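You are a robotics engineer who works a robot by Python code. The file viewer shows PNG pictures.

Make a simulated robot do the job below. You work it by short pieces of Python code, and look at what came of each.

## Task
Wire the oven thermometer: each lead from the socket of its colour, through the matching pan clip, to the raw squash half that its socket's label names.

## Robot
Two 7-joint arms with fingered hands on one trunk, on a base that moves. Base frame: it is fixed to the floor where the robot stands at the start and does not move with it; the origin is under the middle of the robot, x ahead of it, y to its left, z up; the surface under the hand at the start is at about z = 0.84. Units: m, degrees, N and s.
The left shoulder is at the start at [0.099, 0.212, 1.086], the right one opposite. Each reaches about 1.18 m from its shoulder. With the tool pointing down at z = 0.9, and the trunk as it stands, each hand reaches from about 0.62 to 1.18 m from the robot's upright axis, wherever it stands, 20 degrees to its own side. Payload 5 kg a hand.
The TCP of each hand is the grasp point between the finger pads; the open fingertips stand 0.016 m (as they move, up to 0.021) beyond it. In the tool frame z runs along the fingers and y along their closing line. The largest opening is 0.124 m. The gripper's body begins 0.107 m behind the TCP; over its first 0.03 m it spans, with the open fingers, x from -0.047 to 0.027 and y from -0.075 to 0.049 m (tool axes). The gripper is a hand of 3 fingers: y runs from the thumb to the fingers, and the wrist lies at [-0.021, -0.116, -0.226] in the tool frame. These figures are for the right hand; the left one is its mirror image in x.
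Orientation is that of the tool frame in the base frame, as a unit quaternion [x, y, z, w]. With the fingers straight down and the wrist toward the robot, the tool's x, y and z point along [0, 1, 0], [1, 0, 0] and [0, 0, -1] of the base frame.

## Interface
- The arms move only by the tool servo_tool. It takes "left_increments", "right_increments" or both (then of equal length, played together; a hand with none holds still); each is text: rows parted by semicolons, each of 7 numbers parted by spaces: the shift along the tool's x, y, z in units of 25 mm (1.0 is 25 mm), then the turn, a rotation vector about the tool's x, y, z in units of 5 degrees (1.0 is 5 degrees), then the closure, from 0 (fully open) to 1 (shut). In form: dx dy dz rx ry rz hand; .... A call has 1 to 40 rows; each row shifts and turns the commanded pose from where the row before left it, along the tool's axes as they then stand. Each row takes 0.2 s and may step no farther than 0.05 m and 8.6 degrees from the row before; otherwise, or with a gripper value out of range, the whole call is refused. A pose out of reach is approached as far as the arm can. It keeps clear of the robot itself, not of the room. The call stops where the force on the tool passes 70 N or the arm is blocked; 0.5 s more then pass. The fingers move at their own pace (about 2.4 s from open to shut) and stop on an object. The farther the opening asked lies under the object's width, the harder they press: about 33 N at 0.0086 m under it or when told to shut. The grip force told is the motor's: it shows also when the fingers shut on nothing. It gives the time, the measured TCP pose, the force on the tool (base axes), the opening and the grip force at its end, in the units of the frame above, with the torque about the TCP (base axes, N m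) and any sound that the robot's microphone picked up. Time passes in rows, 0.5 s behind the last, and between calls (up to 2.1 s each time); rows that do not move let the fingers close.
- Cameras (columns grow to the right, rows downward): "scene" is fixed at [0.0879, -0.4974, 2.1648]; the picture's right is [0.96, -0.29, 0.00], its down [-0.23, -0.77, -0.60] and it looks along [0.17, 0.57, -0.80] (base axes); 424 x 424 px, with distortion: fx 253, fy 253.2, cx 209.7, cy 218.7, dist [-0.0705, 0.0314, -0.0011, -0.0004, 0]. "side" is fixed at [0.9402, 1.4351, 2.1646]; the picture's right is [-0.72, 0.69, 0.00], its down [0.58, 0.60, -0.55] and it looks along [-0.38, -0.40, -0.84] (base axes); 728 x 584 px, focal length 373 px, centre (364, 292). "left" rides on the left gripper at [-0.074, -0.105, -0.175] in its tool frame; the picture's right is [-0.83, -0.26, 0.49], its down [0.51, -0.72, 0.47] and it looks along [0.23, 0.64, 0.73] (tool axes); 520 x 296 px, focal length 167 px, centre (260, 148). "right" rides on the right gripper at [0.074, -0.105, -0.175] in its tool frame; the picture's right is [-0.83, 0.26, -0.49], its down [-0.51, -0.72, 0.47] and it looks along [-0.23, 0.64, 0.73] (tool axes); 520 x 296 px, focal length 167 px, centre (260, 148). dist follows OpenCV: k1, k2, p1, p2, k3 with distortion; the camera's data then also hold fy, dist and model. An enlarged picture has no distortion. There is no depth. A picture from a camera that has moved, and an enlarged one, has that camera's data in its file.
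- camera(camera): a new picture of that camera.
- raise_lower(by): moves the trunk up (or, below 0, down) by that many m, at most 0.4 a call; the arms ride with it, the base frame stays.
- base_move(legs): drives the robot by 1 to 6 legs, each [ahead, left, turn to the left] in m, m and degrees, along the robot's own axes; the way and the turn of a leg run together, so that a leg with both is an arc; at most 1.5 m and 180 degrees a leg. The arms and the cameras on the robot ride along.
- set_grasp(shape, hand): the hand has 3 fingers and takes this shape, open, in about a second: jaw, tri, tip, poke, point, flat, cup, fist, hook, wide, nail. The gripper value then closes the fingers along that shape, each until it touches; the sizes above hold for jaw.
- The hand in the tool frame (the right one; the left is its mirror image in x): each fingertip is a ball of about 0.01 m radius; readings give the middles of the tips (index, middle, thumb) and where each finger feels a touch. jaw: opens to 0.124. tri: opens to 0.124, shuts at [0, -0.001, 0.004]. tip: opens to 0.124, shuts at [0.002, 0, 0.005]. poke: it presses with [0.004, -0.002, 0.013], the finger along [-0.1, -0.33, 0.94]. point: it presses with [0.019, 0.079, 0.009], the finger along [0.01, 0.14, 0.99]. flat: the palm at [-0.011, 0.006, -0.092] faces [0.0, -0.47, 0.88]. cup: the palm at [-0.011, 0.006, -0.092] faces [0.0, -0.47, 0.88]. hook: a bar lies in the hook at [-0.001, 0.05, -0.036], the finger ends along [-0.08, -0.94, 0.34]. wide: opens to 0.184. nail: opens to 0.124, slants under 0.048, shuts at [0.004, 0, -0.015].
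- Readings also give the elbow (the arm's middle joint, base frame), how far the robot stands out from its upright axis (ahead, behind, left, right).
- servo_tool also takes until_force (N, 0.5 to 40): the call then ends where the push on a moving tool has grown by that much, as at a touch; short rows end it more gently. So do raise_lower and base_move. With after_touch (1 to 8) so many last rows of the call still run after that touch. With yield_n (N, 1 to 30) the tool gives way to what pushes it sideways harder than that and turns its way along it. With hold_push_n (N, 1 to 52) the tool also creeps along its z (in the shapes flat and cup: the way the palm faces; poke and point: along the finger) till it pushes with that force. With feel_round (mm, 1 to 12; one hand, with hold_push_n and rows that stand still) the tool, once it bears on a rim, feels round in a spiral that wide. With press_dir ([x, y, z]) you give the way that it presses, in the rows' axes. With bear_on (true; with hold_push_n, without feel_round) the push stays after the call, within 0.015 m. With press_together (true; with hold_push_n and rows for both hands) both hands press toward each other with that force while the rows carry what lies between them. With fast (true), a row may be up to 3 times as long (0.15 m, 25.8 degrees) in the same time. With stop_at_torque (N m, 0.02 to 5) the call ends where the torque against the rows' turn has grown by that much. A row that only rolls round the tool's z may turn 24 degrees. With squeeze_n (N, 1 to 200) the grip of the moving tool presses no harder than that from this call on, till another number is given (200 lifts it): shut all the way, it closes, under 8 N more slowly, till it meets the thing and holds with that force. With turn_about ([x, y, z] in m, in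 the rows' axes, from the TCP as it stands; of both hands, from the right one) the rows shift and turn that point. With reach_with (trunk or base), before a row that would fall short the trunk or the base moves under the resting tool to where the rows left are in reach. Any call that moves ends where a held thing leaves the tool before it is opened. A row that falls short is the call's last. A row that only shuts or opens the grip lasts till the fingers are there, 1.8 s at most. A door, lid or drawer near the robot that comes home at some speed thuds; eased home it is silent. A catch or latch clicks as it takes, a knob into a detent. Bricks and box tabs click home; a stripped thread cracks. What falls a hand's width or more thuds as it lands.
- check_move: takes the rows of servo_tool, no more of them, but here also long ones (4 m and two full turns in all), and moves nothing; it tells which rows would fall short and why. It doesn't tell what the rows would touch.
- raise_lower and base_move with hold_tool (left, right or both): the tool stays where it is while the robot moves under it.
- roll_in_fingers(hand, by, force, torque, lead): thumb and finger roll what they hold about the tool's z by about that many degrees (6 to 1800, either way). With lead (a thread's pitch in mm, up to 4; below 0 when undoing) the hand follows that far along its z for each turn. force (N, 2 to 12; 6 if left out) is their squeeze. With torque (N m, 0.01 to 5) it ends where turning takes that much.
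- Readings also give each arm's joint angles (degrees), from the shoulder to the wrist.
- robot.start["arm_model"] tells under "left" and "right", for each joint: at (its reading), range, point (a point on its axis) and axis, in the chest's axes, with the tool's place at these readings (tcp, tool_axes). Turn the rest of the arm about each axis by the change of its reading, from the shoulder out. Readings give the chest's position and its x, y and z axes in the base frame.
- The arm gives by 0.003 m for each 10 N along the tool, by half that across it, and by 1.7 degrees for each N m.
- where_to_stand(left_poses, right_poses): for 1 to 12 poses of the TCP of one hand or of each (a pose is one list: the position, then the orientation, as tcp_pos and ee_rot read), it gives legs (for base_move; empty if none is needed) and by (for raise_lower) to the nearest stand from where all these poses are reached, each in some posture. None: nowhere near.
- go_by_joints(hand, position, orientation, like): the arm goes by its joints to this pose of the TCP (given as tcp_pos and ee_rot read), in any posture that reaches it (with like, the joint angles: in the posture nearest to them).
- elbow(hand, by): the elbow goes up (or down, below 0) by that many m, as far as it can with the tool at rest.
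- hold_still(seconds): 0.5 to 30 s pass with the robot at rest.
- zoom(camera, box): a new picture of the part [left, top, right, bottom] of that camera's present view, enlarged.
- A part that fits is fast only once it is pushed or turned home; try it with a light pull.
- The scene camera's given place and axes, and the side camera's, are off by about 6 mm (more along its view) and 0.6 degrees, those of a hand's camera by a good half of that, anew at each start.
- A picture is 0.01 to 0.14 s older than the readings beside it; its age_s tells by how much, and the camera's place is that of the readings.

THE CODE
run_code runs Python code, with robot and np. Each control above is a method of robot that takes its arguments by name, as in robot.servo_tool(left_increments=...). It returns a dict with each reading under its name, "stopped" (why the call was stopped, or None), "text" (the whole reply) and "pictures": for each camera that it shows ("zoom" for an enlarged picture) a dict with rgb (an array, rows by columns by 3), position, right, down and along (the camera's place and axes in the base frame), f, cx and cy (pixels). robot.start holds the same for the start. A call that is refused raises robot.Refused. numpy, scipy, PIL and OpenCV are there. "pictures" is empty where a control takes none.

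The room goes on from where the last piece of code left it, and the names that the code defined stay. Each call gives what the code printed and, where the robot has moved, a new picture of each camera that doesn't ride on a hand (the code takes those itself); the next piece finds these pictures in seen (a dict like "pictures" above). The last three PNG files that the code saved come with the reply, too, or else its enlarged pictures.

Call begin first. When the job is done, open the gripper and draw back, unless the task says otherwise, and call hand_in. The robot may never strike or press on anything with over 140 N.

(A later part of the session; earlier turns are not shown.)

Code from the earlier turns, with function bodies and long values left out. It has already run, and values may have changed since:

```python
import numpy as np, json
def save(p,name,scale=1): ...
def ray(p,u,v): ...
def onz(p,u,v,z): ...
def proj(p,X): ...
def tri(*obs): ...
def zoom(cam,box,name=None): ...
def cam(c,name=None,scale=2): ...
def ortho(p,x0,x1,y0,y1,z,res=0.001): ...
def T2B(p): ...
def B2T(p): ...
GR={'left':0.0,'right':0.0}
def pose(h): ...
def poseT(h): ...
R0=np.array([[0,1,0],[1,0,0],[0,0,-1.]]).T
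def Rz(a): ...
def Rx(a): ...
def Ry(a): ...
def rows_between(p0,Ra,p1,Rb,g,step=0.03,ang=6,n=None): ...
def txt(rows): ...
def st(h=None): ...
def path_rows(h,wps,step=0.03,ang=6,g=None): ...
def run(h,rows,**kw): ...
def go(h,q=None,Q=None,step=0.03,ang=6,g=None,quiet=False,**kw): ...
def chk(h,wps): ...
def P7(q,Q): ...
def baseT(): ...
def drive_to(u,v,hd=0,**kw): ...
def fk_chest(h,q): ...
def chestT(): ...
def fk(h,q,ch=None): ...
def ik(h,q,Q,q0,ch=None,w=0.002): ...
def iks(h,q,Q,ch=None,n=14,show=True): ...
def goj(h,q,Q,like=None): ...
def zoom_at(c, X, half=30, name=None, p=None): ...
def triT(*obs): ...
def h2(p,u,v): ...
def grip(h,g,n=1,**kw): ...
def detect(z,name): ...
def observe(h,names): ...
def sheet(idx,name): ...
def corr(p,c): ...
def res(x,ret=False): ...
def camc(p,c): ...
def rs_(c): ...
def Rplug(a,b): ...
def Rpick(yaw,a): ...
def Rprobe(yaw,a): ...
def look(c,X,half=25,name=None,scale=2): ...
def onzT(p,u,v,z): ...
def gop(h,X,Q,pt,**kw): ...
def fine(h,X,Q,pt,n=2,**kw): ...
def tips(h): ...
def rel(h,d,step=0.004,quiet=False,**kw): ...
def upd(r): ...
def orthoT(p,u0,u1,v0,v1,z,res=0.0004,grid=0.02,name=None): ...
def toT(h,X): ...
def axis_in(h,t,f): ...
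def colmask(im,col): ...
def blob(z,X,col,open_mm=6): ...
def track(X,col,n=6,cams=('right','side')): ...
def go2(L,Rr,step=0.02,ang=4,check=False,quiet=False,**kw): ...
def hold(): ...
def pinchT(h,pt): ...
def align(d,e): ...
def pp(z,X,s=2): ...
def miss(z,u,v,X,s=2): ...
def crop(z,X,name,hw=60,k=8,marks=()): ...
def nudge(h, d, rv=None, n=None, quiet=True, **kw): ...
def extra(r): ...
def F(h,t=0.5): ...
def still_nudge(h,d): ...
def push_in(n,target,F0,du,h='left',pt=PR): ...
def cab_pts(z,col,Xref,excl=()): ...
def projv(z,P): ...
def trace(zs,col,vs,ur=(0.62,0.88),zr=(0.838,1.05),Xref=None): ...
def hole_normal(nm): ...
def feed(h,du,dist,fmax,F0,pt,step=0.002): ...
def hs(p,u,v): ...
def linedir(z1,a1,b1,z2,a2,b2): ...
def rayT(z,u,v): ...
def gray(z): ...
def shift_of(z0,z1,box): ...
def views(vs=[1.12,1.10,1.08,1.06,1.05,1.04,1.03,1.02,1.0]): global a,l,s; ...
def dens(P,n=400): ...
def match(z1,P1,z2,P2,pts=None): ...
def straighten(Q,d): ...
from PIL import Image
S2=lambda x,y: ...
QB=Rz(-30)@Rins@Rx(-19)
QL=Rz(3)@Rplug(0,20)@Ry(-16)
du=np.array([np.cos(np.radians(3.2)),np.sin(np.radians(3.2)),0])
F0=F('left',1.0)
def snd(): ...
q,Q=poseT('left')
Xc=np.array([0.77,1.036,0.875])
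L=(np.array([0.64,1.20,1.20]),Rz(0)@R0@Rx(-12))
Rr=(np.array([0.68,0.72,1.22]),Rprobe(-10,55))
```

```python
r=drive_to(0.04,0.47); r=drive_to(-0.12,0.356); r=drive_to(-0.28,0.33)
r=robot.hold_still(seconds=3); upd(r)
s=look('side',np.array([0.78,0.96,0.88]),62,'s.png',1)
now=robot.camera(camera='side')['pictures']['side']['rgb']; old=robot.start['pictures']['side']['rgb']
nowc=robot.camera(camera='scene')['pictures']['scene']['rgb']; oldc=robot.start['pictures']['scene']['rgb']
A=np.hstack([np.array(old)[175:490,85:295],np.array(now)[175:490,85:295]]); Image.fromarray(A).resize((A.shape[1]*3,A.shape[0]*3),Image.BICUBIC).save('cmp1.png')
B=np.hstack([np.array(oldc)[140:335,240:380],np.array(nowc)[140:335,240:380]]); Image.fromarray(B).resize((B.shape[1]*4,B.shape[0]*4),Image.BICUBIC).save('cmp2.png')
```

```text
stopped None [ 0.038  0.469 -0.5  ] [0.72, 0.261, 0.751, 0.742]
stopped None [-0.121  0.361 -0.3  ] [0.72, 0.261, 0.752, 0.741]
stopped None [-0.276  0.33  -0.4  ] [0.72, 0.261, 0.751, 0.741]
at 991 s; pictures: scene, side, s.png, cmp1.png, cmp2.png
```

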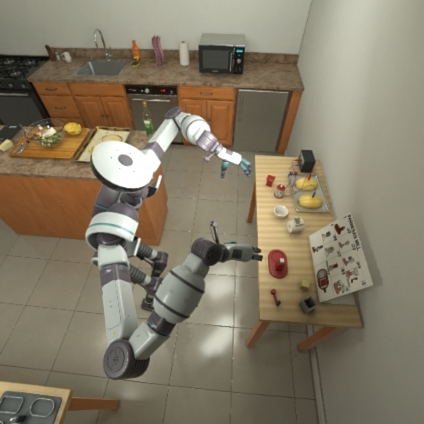

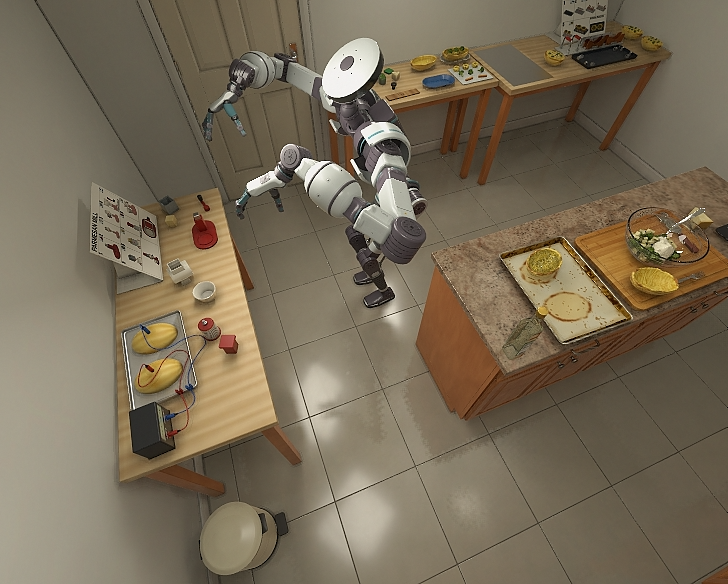

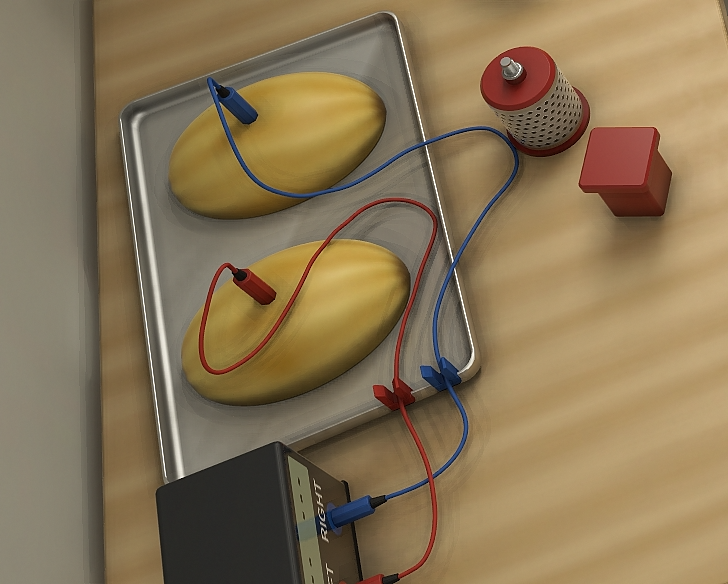

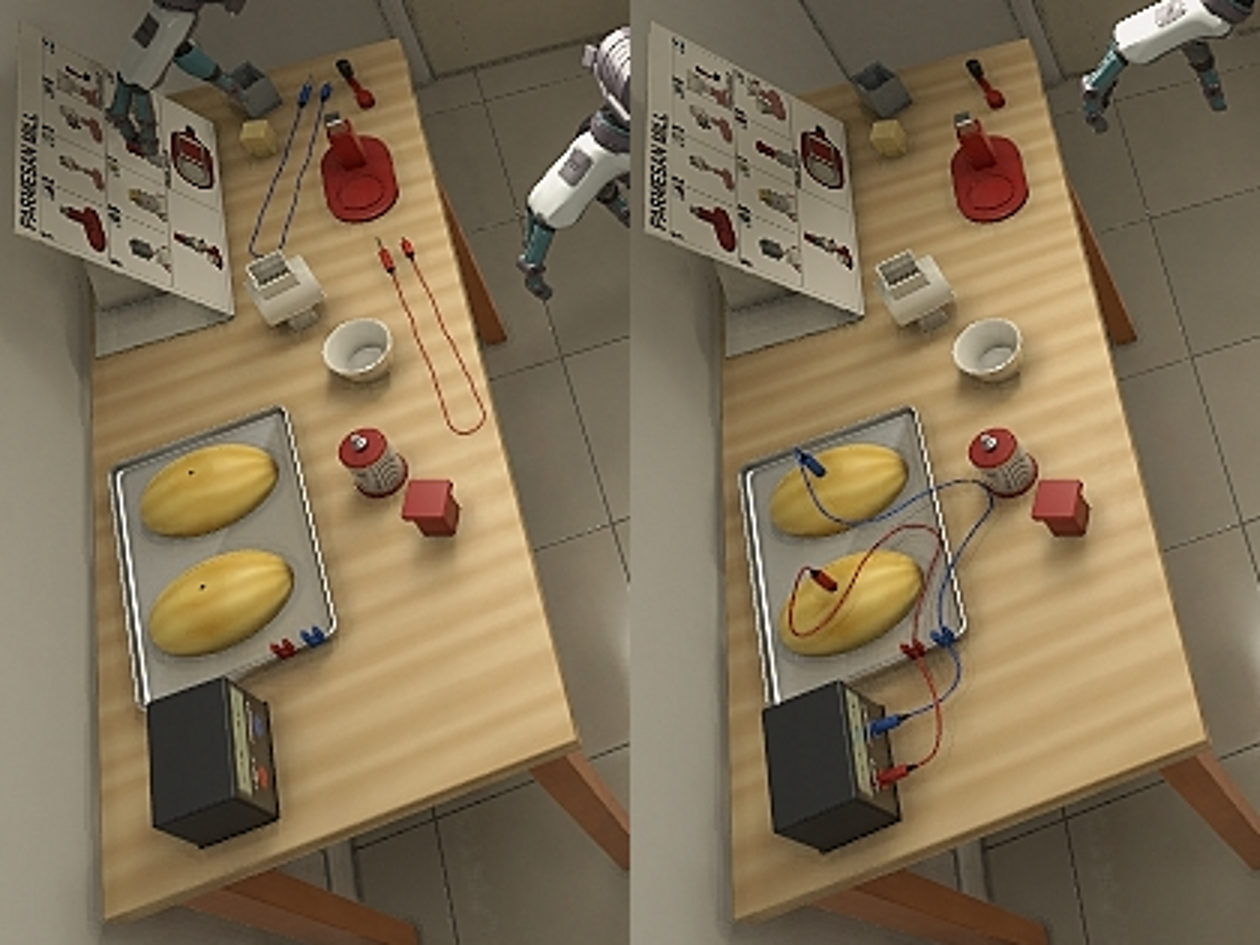

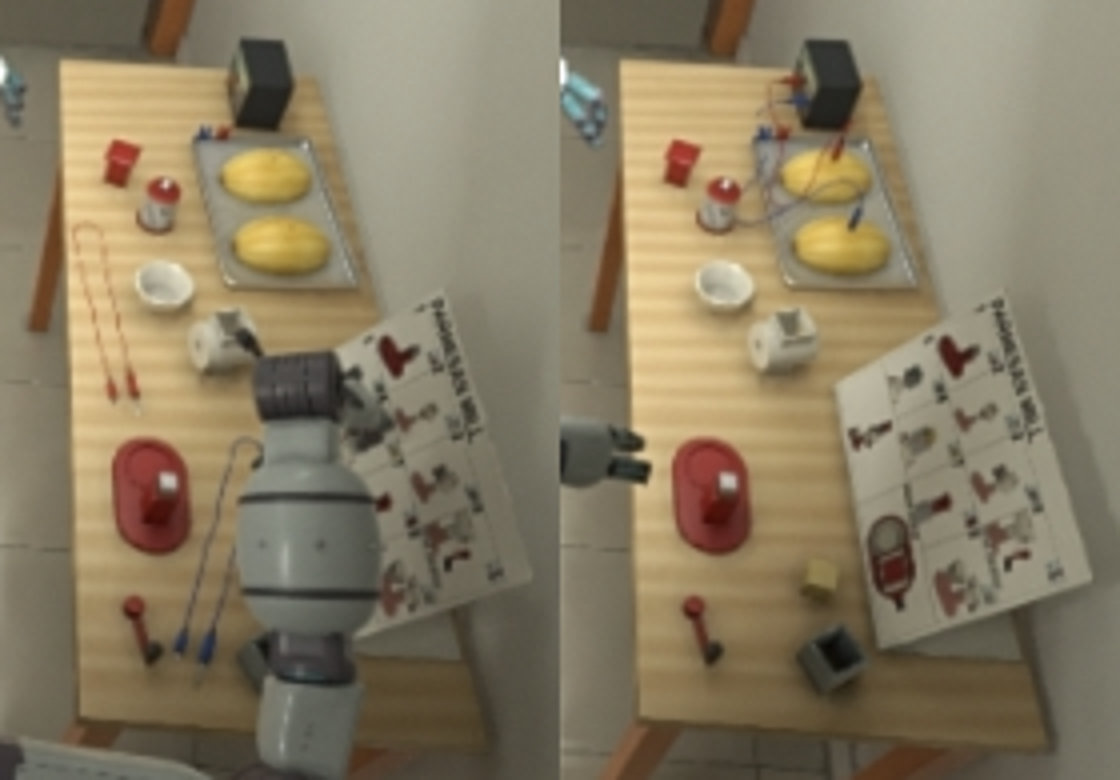

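Request:
hand_in()

```text
Handed in.
```

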